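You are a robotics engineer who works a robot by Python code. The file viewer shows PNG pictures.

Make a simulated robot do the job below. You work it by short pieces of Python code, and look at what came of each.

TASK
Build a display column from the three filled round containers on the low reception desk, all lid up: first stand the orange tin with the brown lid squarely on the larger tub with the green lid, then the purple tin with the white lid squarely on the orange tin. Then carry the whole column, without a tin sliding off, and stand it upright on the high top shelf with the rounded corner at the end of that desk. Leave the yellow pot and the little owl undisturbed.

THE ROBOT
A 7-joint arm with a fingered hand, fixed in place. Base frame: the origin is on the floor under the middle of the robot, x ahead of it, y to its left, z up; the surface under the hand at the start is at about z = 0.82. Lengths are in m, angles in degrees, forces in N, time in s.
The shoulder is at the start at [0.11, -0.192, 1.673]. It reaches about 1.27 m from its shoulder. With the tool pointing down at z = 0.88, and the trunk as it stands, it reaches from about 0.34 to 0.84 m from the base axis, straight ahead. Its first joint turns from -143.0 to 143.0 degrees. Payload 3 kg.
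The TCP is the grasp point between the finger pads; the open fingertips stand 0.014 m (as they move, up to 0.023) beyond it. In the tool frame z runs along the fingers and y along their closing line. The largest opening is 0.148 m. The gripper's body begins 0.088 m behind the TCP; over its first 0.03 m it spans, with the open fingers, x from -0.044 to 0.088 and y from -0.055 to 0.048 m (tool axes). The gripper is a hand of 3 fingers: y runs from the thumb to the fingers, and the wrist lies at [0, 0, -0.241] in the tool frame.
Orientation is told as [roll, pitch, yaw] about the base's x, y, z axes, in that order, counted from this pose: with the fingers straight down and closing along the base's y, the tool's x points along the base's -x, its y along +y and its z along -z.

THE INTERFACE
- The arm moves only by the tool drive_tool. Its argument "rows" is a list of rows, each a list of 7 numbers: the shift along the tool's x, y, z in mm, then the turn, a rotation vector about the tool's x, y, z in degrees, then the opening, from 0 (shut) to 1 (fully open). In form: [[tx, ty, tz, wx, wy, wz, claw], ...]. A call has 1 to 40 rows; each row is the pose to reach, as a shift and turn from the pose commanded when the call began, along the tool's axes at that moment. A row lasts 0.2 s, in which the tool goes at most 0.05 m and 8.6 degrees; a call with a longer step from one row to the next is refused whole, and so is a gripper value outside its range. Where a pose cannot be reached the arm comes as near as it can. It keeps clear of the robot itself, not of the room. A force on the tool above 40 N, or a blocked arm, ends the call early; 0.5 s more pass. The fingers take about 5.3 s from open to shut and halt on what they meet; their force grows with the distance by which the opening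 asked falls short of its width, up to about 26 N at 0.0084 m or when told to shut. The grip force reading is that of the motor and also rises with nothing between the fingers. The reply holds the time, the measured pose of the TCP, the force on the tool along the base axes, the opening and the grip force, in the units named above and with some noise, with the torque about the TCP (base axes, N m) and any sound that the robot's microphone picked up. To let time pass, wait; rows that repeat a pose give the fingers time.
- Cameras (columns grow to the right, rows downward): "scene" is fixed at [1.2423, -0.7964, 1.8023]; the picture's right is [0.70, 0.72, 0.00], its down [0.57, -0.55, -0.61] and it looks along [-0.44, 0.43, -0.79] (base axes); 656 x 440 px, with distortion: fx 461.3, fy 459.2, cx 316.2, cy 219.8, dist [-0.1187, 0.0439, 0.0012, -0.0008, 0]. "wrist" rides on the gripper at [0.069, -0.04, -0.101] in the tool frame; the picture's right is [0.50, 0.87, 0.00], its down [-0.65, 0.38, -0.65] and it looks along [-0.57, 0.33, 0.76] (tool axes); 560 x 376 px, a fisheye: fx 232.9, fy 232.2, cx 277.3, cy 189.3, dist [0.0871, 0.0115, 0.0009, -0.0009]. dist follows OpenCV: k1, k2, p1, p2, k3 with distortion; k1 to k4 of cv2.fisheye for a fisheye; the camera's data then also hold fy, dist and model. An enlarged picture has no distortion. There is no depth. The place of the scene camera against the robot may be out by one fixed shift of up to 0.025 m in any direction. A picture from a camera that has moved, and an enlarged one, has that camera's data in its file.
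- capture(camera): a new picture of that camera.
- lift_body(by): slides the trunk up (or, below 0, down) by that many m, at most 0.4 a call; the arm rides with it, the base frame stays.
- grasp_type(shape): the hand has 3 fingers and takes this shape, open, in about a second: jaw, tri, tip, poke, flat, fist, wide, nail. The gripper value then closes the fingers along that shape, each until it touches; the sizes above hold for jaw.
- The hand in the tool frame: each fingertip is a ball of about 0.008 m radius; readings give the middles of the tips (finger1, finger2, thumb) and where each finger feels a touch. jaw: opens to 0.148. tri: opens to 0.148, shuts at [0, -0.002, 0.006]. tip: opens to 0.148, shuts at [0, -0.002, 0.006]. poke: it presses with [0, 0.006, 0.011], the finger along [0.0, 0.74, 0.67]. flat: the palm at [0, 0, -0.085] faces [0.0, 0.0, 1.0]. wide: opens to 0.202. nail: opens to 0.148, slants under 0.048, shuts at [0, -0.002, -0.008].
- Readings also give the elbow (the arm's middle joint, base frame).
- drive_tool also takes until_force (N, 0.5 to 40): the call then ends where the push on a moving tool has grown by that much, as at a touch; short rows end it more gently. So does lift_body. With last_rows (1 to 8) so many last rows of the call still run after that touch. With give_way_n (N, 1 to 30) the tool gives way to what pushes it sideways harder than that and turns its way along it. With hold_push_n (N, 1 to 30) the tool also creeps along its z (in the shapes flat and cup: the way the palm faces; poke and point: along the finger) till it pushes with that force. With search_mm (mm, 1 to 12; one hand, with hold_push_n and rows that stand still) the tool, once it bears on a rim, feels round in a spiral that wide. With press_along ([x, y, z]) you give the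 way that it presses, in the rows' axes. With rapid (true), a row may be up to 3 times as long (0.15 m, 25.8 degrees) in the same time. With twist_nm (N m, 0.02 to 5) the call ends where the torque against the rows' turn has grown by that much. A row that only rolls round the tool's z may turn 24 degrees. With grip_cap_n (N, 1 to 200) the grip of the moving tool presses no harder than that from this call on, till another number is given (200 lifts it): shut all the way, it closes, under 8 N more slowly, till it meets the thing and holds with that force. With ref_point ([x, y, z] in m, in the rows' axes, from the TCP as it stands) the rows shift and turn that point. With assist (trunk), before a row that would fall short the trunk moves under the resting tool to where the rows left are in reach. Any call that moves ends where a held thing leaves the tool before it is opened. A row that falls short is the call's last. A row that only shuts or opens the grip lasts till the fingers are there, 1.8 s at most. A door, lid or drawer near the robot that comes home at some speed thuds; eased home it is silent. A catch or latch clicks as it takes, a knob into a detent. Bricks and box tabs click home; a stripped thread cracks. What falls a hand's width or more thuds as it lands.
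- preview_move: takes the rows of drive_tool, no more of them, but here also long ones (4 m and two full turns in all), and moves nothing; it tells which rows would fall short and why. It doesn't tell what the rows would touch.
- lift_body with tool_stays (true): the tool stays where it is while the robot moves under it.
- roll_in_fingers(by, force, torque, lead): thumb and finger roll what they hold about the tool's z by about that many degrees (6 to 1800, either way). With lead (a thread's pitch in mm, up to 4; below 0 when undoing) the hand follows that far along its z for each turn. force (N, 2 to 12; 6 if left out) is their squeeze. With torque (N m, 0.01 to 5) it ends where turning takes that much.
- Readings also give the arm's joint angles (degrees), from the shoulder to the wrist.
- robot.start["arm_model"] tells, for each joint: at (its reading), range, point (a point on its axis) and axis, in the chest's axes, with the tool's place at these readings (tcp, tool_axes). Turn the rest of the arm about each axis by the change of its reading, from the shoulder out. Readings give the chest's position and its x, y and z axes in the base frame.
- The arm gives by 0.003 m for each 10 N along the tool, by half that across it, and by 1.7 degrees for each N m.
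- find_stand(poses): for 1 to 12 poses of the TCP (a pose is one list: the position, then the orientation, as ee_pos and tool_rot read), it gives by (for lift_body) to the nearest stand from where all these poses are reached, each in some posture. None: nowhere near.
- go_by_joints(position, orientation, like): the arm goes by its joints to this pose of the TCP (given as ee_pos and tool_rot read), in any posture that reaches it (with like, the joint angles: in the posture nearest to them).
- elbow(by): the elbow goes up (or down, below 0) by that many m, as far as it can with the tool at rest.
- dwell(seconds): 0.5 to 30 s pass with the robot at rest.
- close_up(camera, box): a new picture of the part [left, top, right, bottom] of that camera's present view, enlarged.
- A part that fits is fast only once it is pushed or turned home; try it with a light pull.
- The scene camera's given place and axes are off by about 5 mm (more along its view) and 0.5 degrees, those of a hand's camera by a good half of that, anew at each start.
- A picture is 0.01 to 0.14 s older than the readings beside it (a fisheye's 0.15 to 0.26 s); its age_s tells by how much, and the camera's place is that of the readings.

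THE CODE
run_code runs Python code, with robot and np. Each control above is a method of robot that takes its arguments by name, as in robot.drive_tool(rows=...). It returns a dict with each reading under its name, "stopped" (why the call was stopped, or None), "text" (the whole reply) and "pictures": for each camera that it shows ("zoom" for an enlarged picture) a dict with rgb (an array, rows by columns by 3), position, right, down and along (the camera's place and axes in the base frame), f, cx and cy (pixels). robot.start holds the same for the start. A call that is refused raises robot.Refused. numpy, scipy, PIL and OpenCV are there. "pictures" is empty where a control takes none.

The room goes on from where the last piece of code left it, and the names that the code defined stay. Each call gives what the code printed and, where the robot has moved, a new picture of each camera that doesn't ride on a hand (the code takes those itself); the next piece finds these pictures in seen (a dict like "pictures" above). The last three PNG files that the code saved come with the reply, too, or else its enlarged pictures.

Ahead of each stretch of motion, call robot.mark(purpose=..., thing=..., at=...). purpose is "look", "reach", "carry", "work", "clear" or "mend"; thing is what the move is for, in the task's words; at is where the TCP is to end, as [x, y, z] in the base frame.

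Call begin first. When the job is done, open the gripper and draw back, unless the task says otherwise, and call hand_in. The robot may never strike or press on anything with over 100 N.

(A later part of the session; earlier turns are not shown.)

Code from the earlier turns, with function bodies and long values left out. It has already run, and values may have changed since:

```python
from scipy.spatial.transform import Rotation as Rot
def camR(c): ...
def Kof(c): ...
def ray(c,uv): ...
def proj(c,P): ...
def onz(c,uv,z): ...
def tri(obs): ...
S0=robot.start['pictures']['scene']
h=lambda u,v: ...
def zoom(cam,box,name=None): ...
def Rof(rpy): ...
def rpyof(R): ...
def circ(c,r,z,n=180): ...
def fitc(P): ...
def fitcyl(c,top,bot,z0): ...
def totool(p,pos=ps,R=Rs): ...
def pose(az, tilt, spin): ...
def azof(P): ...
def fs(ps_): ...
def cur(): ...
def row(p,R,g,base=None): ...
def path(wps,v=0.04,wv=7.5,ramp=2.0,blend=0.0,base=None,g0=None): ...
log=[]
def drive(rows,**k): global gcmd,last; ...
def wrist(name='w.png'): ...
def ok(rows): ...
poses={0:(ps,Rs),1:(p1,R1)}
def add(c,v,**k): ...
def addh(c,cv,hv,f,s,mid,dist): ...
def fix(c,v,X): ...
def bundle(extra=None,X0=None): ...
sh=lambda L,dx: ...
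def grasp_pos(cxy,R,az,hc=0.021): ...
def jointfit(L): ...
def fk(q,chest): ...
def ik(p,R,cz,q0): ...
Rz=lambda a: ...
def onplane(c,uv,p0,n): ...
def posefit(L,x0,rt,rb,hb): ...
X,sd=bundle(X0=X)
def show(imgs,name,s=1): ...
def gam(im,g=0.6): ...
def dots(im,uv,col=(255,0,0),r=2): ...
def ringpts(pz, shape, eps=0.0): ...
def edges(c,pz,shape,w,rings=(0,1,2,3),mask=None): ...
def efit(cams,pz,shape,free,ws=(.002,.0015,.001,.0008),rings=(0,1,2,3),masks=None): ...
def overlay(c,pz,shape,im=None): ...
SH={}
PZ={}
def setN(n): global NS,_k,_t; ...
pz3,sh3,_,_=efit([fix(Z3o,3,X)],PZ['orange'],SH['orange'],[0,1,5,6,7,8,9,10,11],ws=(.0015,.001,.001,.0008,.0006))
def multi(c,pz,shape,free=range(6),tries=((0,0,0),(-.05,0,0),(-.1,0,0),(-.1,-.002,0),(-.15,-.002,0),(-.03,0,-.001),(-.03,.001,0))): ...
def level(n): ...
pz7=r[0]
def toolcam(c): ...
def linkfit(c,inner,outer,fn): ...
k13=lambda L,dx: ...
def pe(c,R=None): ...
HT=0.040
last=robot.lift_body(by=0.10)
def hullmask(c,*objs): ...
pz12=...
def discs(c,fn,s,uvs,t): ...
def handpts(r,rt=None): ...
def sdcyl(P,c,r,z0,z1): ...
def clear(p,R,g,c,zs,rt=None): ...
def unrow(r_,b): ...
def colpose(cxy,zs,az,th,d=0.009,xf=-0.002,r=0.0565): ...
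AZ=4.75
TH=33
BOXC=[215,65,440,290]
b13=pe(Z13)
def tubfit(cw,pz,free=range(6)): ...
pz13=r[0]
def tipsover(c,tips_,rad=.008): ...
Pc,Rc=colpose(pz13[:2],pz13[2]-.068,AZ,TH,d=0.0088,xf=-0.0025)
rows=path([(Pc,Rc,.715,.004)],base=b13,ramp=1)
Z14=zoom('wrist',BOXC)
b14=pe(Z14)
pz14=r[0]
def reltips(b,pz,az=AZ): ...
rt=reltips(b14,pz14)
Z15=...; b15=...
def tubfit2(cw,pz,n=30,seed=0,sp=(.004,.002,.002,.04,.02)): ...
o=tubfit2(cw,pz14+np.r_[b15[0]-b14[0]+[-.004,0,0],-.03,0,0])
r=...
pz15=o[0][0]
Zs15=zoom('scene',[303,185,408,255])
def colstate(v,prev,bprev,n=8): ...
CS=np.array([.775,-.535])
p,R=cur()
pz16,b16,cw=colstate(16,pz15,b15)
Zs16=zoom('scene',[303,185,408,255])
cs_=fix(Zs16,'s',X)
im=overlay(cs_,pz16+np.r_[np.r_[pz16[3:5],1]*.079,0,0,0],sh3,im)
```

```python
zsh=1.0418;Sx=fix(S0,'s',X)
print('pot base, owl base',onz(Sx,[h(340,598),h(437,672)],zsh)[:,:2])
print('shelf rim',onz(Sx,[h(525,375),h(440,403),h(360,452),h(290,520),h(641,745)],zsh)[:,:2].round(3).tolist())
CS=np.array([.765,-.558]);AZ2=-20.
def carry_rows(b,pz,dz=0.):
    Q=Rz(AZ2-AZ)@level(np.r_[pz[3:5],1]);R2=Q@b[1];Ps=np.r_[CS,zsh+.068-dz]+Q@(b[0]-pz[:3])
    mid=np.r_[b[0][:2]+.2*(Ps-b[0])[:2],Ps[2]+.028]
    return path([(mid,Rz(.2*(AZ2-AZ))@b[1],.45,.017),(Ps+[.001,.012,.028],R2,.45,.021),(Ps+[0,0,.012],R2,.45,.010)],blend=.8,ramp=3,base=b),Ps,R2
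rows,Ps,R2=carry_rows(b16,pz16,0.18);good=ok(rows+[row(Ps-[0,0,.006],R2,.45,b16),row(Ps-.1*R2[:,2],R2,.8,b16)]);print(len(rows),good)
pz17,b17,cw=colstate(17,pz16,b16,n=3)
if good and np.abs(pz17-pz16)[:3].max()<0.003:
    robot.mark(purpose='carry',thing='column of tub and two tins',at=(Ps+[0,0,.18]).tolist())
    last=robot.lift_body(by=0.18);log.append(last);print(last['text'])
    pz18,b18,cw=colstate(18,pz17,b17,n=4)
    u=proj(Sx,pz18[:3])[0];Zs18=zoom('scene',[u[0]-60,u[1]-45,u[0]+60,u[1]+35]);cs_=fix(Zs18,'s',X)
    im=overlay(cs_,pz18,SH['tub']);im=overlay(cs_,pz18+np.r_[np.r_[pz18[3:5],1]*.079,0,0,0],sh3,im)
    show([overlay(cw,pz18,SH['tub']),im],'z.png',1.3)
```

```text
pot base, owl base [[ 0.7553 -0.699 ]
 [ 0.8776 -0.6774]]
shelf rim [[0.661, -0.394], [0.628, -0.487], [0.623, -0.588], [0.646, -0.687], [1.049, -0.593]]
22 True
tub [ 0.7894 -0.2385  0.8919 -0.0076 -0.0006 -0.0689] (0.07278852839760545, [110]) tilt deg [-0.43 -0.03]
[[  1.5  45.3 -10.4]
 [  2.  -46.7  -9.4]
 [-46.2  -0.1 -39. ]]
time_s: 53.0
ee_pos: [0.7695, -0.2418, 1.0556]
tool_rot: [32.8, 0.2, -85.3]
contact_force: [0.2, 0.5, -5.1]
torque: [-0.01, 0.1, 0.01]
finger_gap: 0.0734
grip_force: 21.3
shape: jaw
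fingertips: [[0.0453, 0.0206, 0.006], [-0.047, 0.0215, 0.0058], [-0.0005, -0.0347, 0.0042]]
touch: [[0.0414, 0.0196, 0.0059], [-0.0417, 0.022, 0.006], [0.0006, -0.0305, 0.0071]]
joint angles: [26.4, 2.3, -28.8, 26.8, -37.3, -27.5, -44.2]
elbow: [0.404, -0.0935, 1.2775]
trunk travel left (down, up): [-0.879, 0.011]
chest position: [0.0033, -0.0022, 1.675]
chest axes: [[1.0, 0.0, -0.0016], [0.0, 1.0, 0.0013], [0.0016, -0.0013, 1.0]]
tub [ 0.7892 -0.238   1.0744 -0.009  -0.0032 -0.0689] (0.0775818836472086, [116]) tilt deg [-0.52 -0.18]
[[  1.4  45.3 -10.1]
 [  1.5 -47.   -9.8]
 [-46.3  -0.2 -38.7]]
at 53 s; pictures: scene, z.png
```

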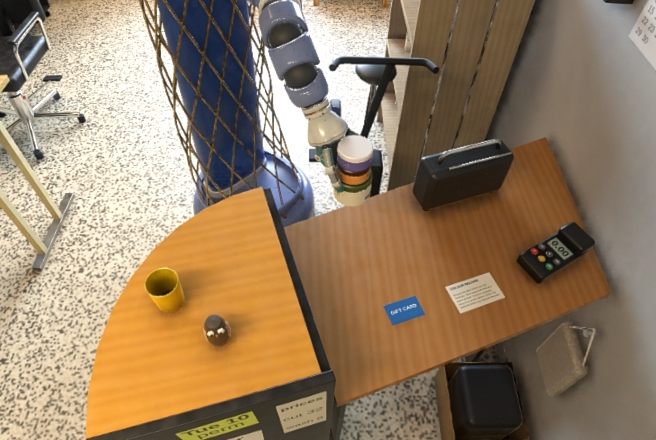

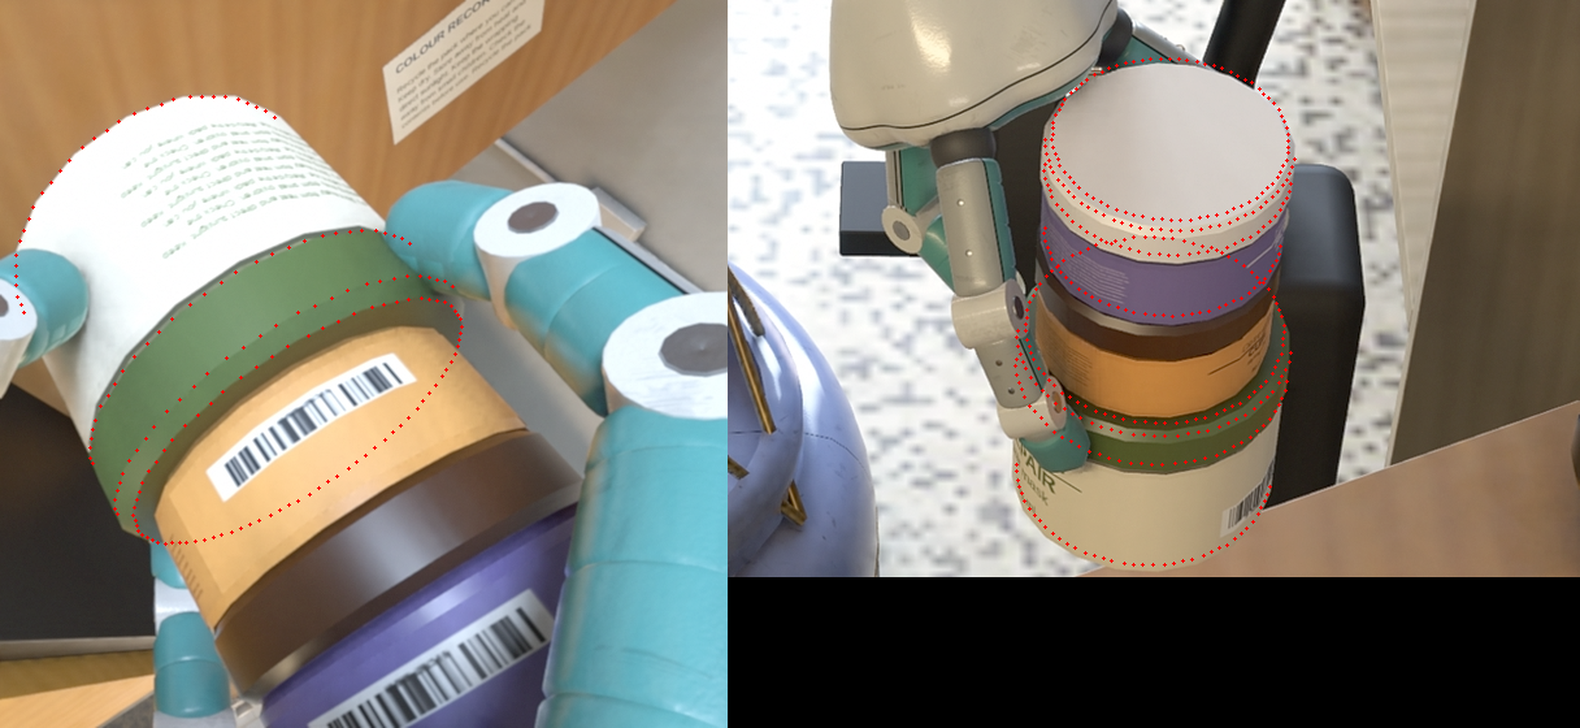

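```python
CS=np.array([.765,-.553])
rows,Ps,R2=carry_rows(b18,pz18)
nrm=np.array([-.467,-.884])
print([(round(float((unrow(r_,b18)[0][:2]+[.02,0]-[.66,-.393])@nrm),3),round(float(unrow(r_,b18)[0][2]-Ps[2]),3)) for r_ in rows])
if ok(rows+[row(Ps-[0,0,.006],R2,.45,b18)]):
    robot.mark(purpose='carry',thing='column of tub and two tins',at=Ps.tolist())
    drive(rows)
    pz19,b19,cw=colstate(19,pz18,b18,n=4)
    u=proj(Sx,pz19[:3])[0];Zs19=zoom('scene',[u[0]-75,u[1]-55,u[0]+75,u[1]+45]);cs_=fix(Zs19,'s',X)
    im=overlay(cs_,pz19,SH['tub']);im=overlay(cs_,pz19+np.r_[np.r_[pz19[3:5],1]*.079,0,0,0],sh3,im)
    show([overlay(cw,pz19,SH['tub']),im],'z.png',1.3);W19=wrist()
```

```text
[(-0.193, -0.032), (-0.188, -0.026), (-0.18, -0.017), (-0.17, -0.006), (-0.16, 0.006), (-0.149, 0.017), (-0.136, 0.025), (-0.119, 0.028), (-0.101, 0.028), (-0.082, 0.028), (-0.063, 0.028), (-0.045, 0.028), (-0.026, 0.028), (-0.008, 0.028), (0.011, 0.028), (0.03, 0.028), (0.048, 0.028), (0.065, 0.027), (0.076, 0.023), (0.082, 0.018), (0.084, 0.014), (0.086, 0.012)]
time_s: 58.7
ee_pos: [0.7461, -0.5444, 1.1035]
tool_rot: [32.8, 0.2, -110.2]
contact_force: [0.0, 0.5, -3.7]
torque: [0.03, 0.09, 0.01]
finger_gap: 0.0734
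grip_force: 21.9
shape: jaw
fingertips: [[0.0451, 0.0202, 0.006], [-0.047, 0.0215, 0.0058], [-0.0005, -0.0347, 0.0042]]
touch: [[0.0413, 0.0207, 0.007], [-0.0418, 0.0227, 0.0056], [0.0002, -0.0302, 0.0067]]
joint angles: [50.5, 6.2, -24.8, 24.9, -32.9, -29.4, -34.4]
elbow: [0.4483, -0.2782, 1.2904]
joints allow a turn about the tool's z of: [210.0, -180.0]
trunk travel left (down, up): [-0.879, 0.011]
chest position: [0.0033, -0.0039, 1.6749]
chest axes: [[1.0, 0.0, -0.0017], [0.0, 1.0, 0.002], [0.0017, -0.002, 1.0]]
tub [ 0.7647 -0.5505  1.121  -0.0126  0.0039 -0.5035] (0.11138226112311324, [118]) tilt deg [-0.72  0.23]
[[  1.1  45.  -10.2]
 [  1.6 -47.1  -9.7]
 [-46.3  -0.3 -38.6]]
at 59 s; pictures: scene, z.png, w.png
```

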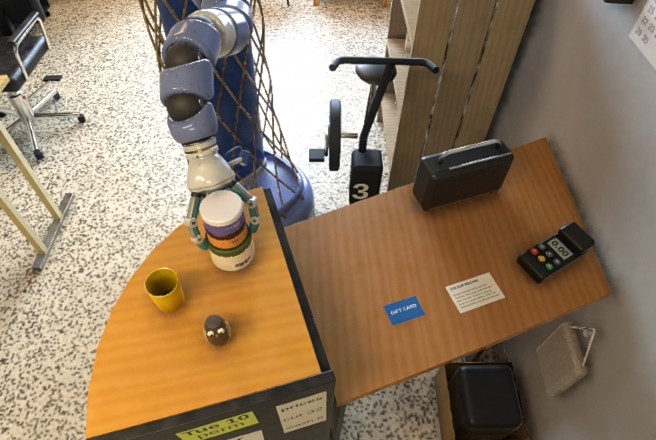

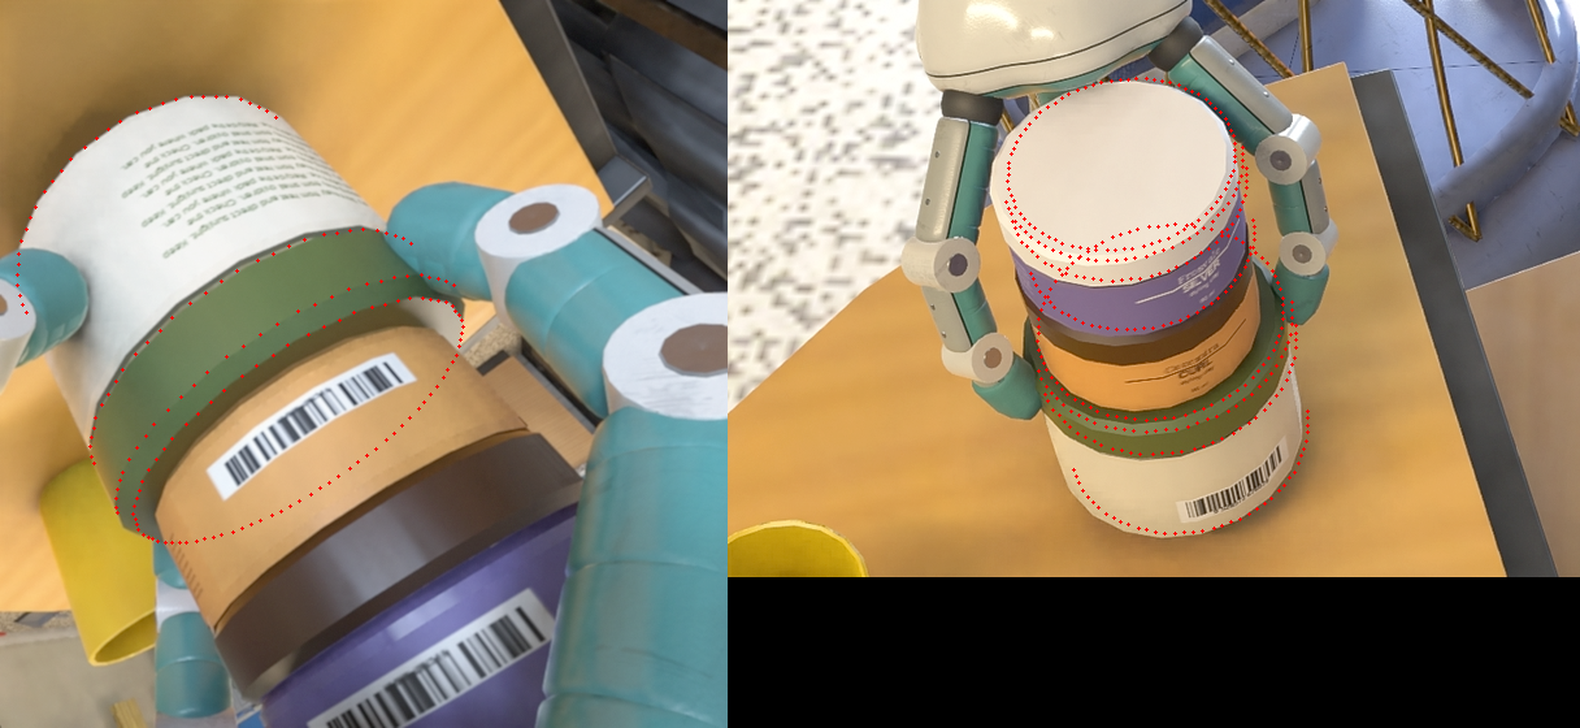

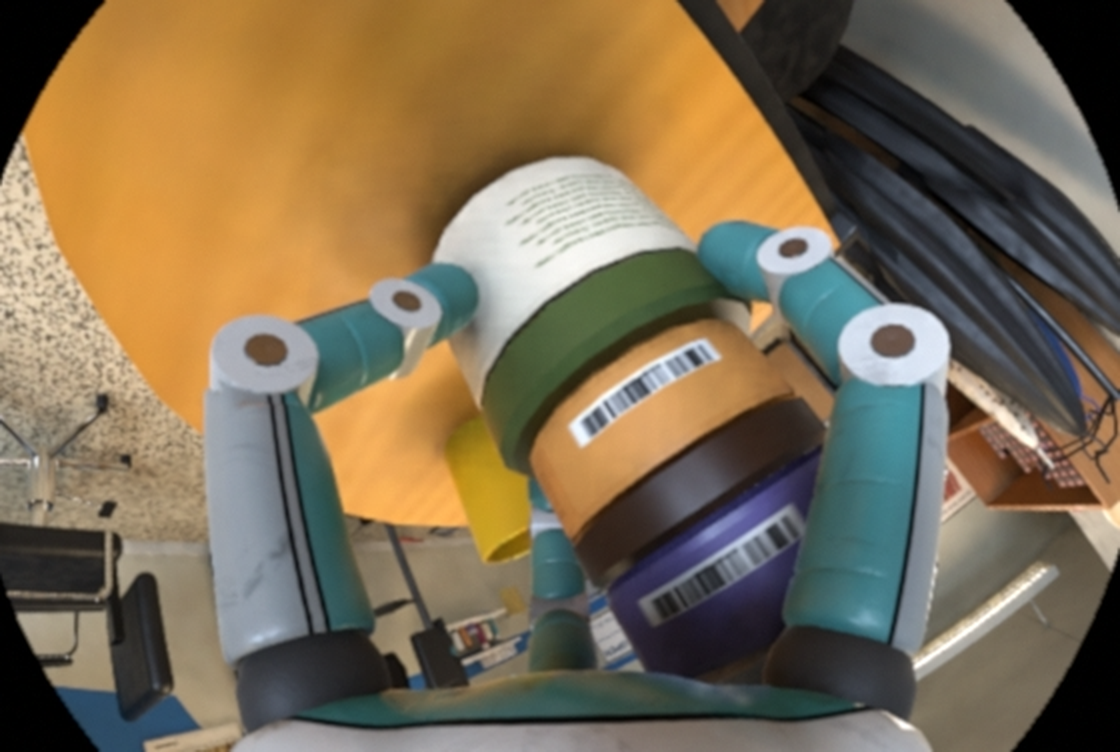

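```python
Q=level(np.r_[pz19[3:5]*.85,1]);R=Q@b19[1];c0=pz19[:3]-[0,0,.03];p=c0+Q@(b19[0]-c0)
rows=path([(p-[0,0,.007],R,.45,.0035),(p-[0,0,.02],R,.45,.0015)],ramp=.5,base=b19)
drive(rows,until_force=6)
pz20,b20,cw=colstate(20,pz19,b19,n=4)
Zs20=zoom('scene',[u[0]-75,u[1]-55,u[0]+75,u[1]+45]);show([cw['rgb'],Zs20['rgb']],'z.png',1.3)
```

```text
time_s: 61.3
ee_pos: [0.7449, -0.5445, 1.0919]
tool_rot: [31.9, 0.0, -110.3]
contact_force: [-0.7, 0.1, -2.7]
torque: [0.04, 0.05, -0.01]
finger_gap: 0.0728
grip_force: 22.7
shape: jaw
fingertips: [[0.0443, 0.0222, 0.0052], [-0.0476, 0.0224, 0.0059], [-0.0002, -0.0341, 0.0044]]
touch: [[0.0399, 0.0217, 0.0057], [-0.0427, 0.0224, 0.0066], [-0.0002, -0.0289, 0.007]]
joint angles: [51.1, 6.2, -24.5, 24.4, -32.6, -29.1, -33.6]
elbow: [0.4452, -0.2836, 1.2874]
joints allow a turn about the tool's z of: [210.0, -180.0]
trunk travel left (down, up): [-0.878, 0.012]
chest position: [0.003, -0.0038, 1.6749]
chest axes: [[1.0, 0.0, -0.0015], [0.0, 1.0, 0.002], [0.0015, -0.002, 1.0]]
stopped in row 10: the force on the tool changed by as much as was asked; the commanded pose now lies on the row's line, as far along as the tool got
tub [ 0.7658 -0.5517  1.1096 -0.0008 -0.0009 -0.5052] (0.11940442049061151, [116]) tilt deg [-0.05 -0.05]
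[[  0.5  43.9  -9.7]
 [  1.  -48.  -10.2]
 [-47.7  -0.6 -38.8]]
at 61 s; pictures: scene, z.png
```

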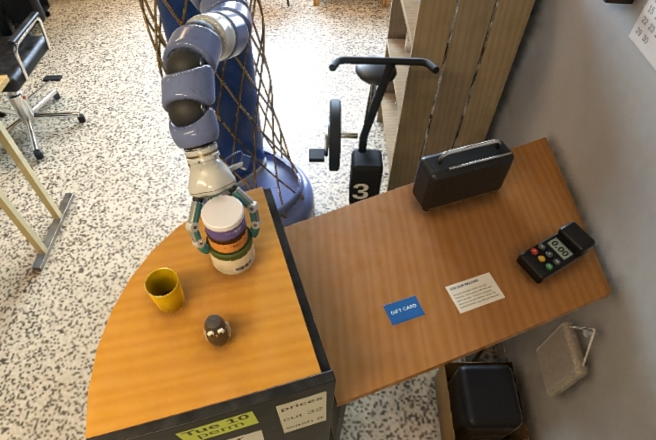

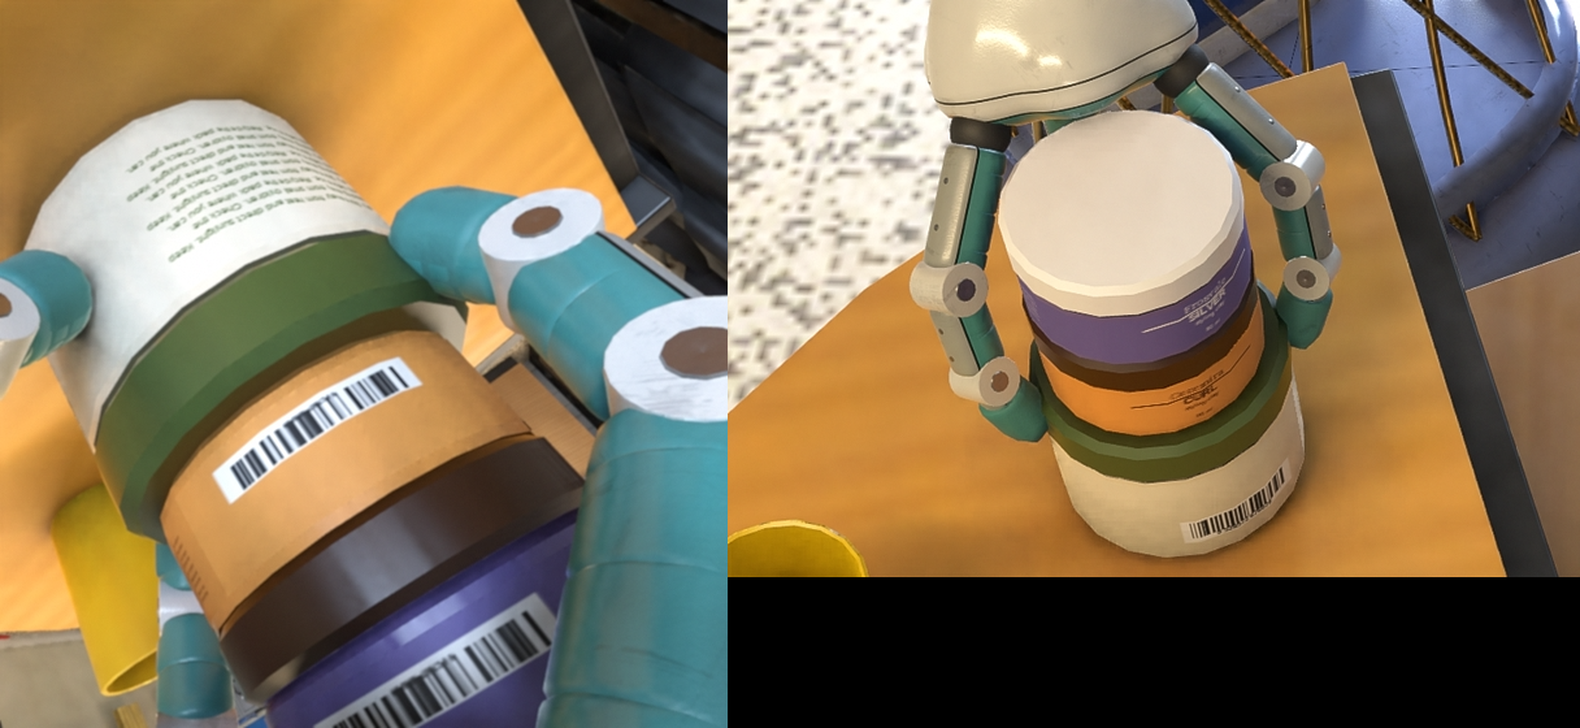

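```python
p,R=b20;fw=np.array([np.cos(np.radians(AZ2)),np.sin(np.radians(AZ2)),0]);up=np.array([0,0,1.])
seq=[(.45,0,-1.2),(.49,.3,-2),(.52,1.5,-2.5),(.55,3,-2.5),(.58,4.5,-2.5),(.61,6,-2.5),(.645,6.5,-2.5),(.68,7,-2),(.715,7.5,-1),(.745,9,1.5)]
rows=[row(p-fw*bk/1000+up*dz/1000,R,g,b20) for g,bk,dz in seq]
for g,bk,dz in [(.775,13,5),(.8,21,12),(.8,33,21),(.8,49,32),(.8,67,44),(.8,84,55),(.8,95,62),(.8,100,65)]: rows.append(row(p-fw*bk/1000+up*dz/1000,R,g,b20))
for r_ in rows[6:]: print(clear(*unrow(r_,b20),pz20[:2],pz20[2]-.068))
if ok(rows):
    robot.mark(purpose='clear',thing='column of tub and two tins',at=unrow(rows[-1],b20)[0].tolist())
    drive(rows);poses[21]=cur();W21=wrist()
    Zs21=zoom('scene',[u[0]-75,u[1]-55,u[0]+75,u[1]+45]);show([Zs21['rgb']],'z.png',1.6)
```

```text
{'f1': -2.9, 'f2': -2.1, 'th': 20.9, 'palm': -0.5, 'cam': 87.0, 'floor': 5.8}
{'f1': -0.7, 'f2': 0.1, 'th': 23.6, 'palm': -0.0, 'cam': 87.4, 'floor': 4.9}
{'f1': 1.6, 'f2': 2.4, 'th': 26.3, 'palm': 1.0, 'cam': 87.8, 'floor': 4.6}
{'f1': 3.5, 'f2': 4.3, 'th': 29.7, 'palm': 3.8, 'cam': 89.1, 'floor': 5.9}
{'f1': 5.5, 'f2': 6.3, 'th': 35.6, 'palm': 8.9, 'cam': 92.6, 'floor': 8.2}
{'f1': 9.6, 'f2': 10.5, 'th': 45.2, 'palm': 19.1, 'cam': 99.5, 'floor': 14.2}
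{'f1': 17.2, 'f2': 18.1, 'th': 57.2, 'palm': 33.7, 'cam': 110.1, 'floor': 23.2}
{'f1': 24.5, 'f2': 25.6, 'th': 73.2, 'palm': 52.8, 'cam': 124.8, 'floor': 34.2}
{'f1': 35.8, 'f2': 36.8, 'th': 91.2, 'palm': 74.3, 'cam': 142.3, 'floor': 46.2}
{'f1': 48.4, 'f2': 49.4, 'th': 108.2, 'palm': 94.4, 'cam': 159.6, 'floor': 57.2}
{'f1': 57.3, 'f2': 58.2, 'th': 119.3, 'palm': 107.4, 'cam': 171.0, 'floor': 64.2}
{'f1': 61.4, 'f2': 62.4, 'th': 124.4, 'palm': 113.2, 'cam': 176.2, 'floor': 67.2}
time_s: 65.4
ee_pos: [0.653, -0.51, 1.1563]
tool_rot: [32.1, 0.0, -110.2]
contact_force: [-0.8, 0.1, -0.1]
torque: [-0.02, -0.02, 0.0]
finger_gap: 0.1171
grip_force: 0.1
shape: jaw
fingertips: [[0.057, 0.0338, 0.0053], [-0.0577, 0.0339, 0.0064], [0.0003, -0.0674, 0.0065]]
joint angles: [38.6, 4.3, -26.8, 32.8, -42.3, -34.3, -46.5]
elbow: [0.4229, -0.2226, 1.3177]
joints allow a turn about the tool's z of: [220.0, -200.0]
trunk travel left (down, up): [-0.878, 0.012]
chest position: [0.0027, -0.0026, 1.6763]
chest axes: [[1.0, 0.0, -0.0012], [0.0, 1.0, 0.0016], [0.0012, -0.0016, 1.0]]
at 65 s; pictures: scene, w.png, z.png
```

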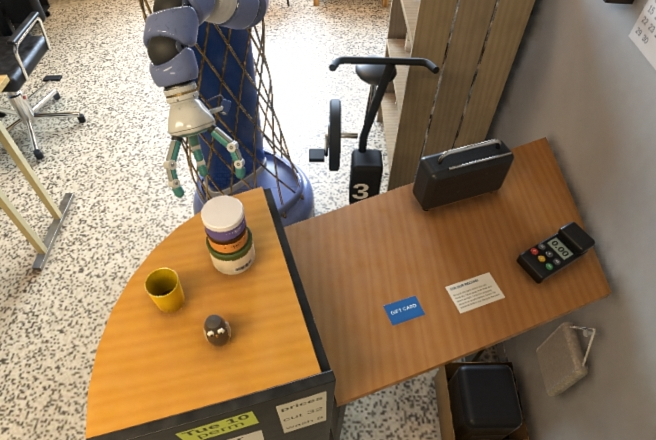

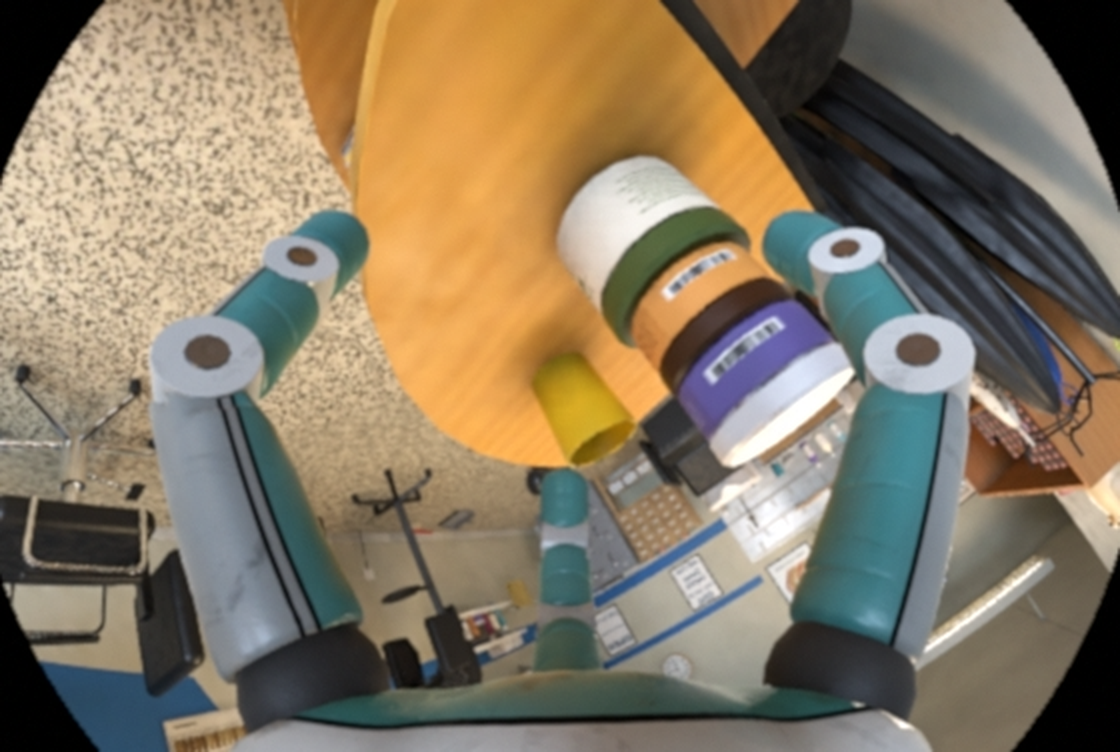

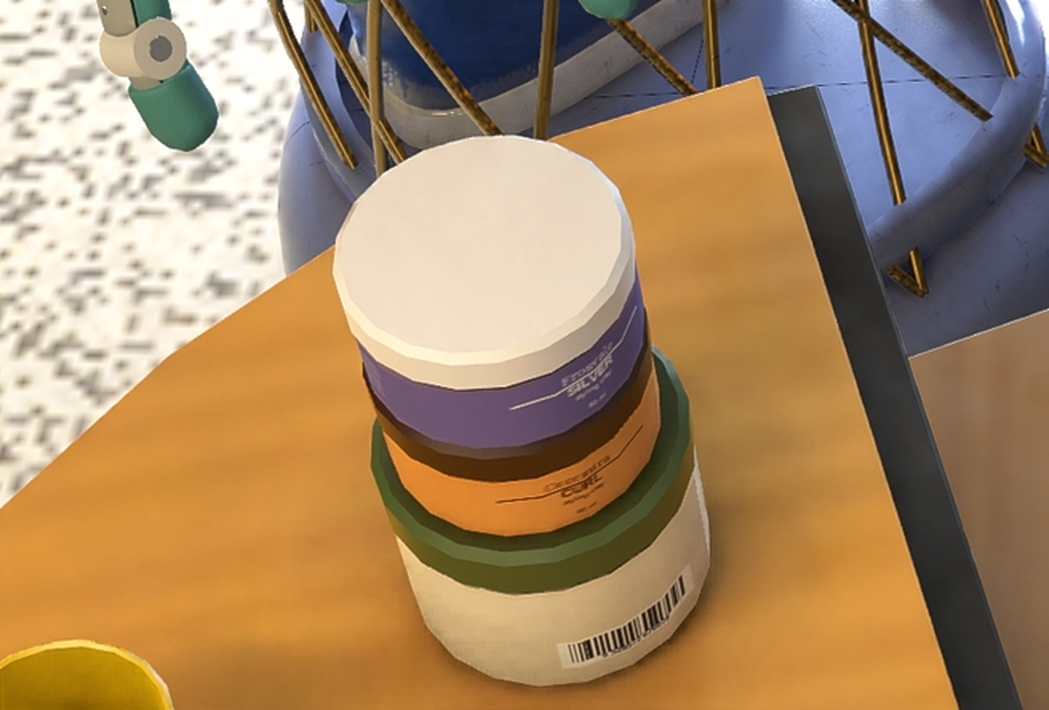

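```python
Z21=zoom('wrist',[270,70,440,240]);cams=[fix(Z21,21,X),fix(Zs21,'s',X)]
res={};ims=[None,None]
for k,c in enumerate(cams):
    above=[]
    for n,s,dz,yaw in (('purple',sh3,.079,pz12[5]),('orange',sh3,.0395,pz7[5]),('tub',SH['tub'],0,PZ['tub'][5])):
        best=None
        for dx in (-.002,0,.002,.004):
            for dy in (-.004,-.002,0,.002):
                r=efit([c],np.r_[pz20[:3]+[dx,dy,dz],0,0,yaw+np.radians(AZ2-AZ)],s,[0,1,2] if k==0 else [0,1],ws=(.002,.001,.0008),masks=[hullmask(c,*above)])
                if best is None or r[2]/r[3][0]**3<best[2]/best[3][0]**3: best=r
        res[k,n]=best[0];above.append((best[0],s));ims[k]=overlay(c,best[0],s,ims[k]);print(k,n,best[0][:3],best[2:])
    print('offsets mm',((res[k,'orange']-res[k,'tub'])[:2]*1000).round(1),((res[k,'purple']-res[k,'orange'])[:2]*1000).round(1))
show(ims,'z.png',1.3)
S1=robot.capture(camera='scene')['pictures']['scene']
show([S1['rgb'],np.clip(np.abs(S1['rgb'].astype(int)-S0['rgb'])*2,0,255).astype(np.uint8)],'d.png')
```

```text
0 purple [ 0.7669 -0.5493  1.1908] (0.18416114234209768, [91])
0 orange [ 0.7597 -0.5504  1.1537] (0.12091349958100085, [115])
0 tub [ 0.7635 -0.5527  1.1119] (0.09008544115386286, [143])
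offsets mm [-3.8  2.3] [7.2 1.1]
1 purple [ 0.7656 -0.5548  1.1886] (0.12049229352727685, [184])
1 orange [ 0.7654 -0.555   1.1491] (0.08739813727238528, [100])
1 tub [ 0.7652 -0.5544  1.1096] (0.0719769069622298, [162])
offsets mm [ 0.2 -0.7] [0.2 0.2]
at 65 s; pictures: z.png, d.png
```

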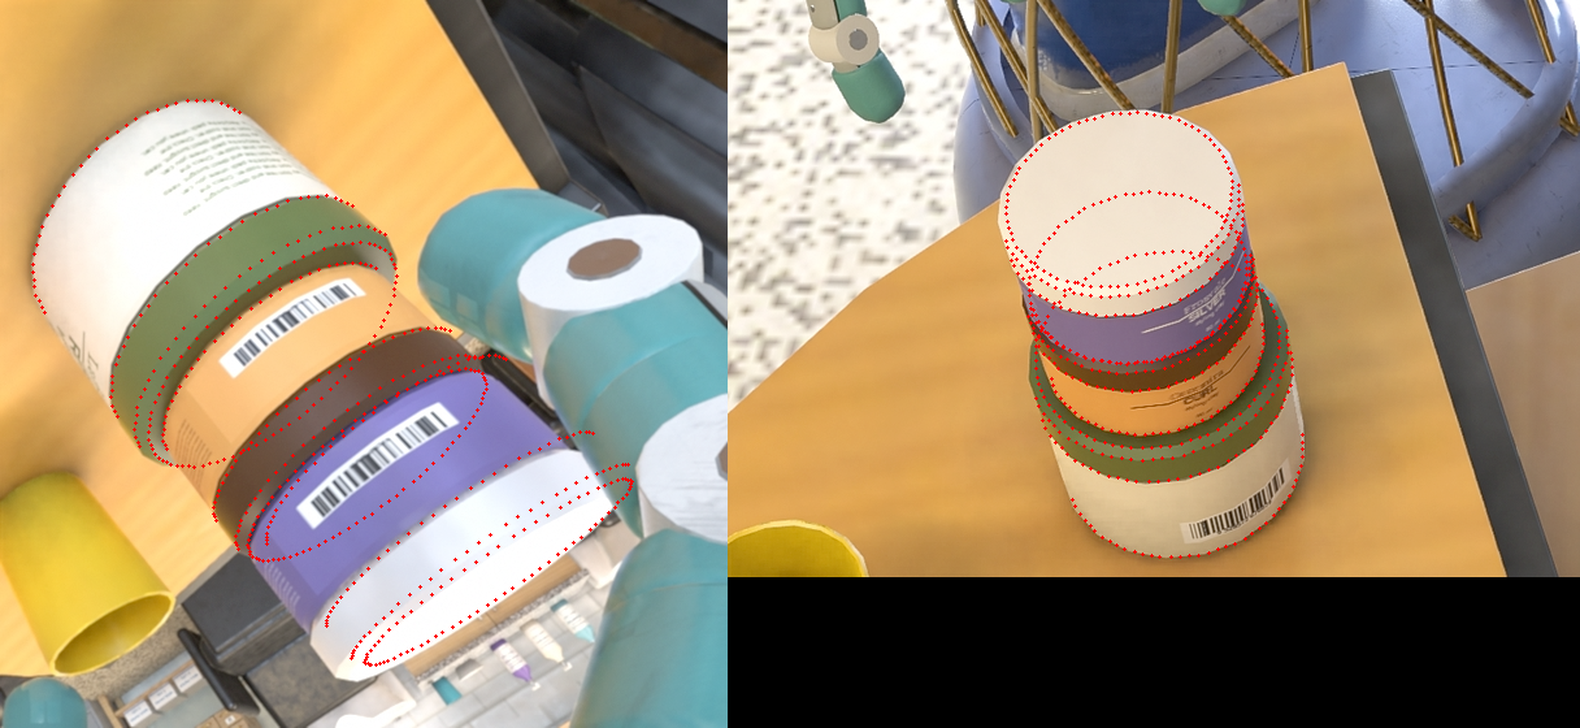

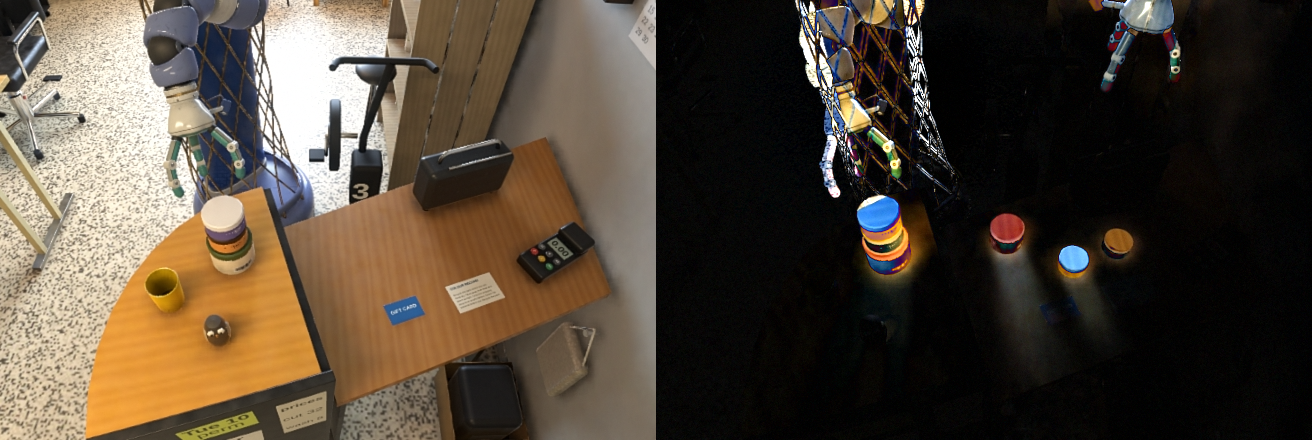

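```python
c=cams[0];t=res[0,'tub'];im=None;above=[]
for n,dz in (('purple',.079),('orange',.0395)):
    r=efit([c],np.r_[t[:3]+[0,0,dz],res[0,n][3:]],sh3,[0,1],ws=(.001,.0008,.0006),rings=(0,1,2),masks=[hullmask(c,*above)]);above.append((r[0],sh3))
    print(n,'from tub axis, mm',((r[0]-t)[:2]*1000).round(1),r[2:]);im=overlay(c,r[0],sh3,im)
show([im],'z.png',1.5)
```

```text
purple from tub axis, mm [ 3.4 -2.9] (0.3616897495316384, [127])
orange from tub axis, mm [ 0.1 -1.4] (0.22186277715105762, [98])
at 65 s; pictures: z.png
```

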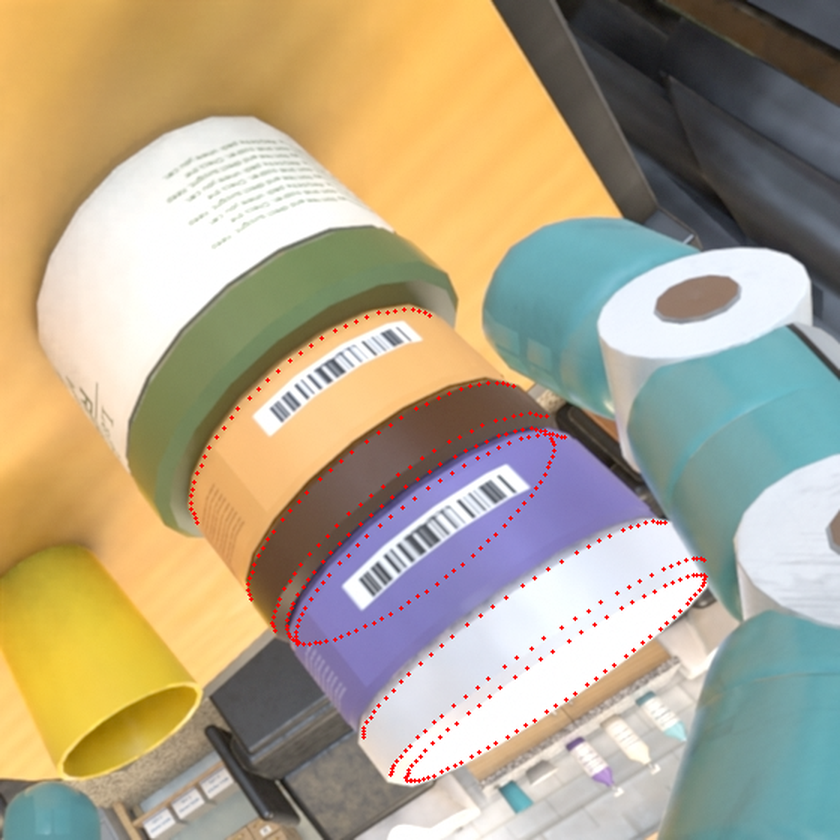

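Request:
hand_in()

```text
Handed in.
```

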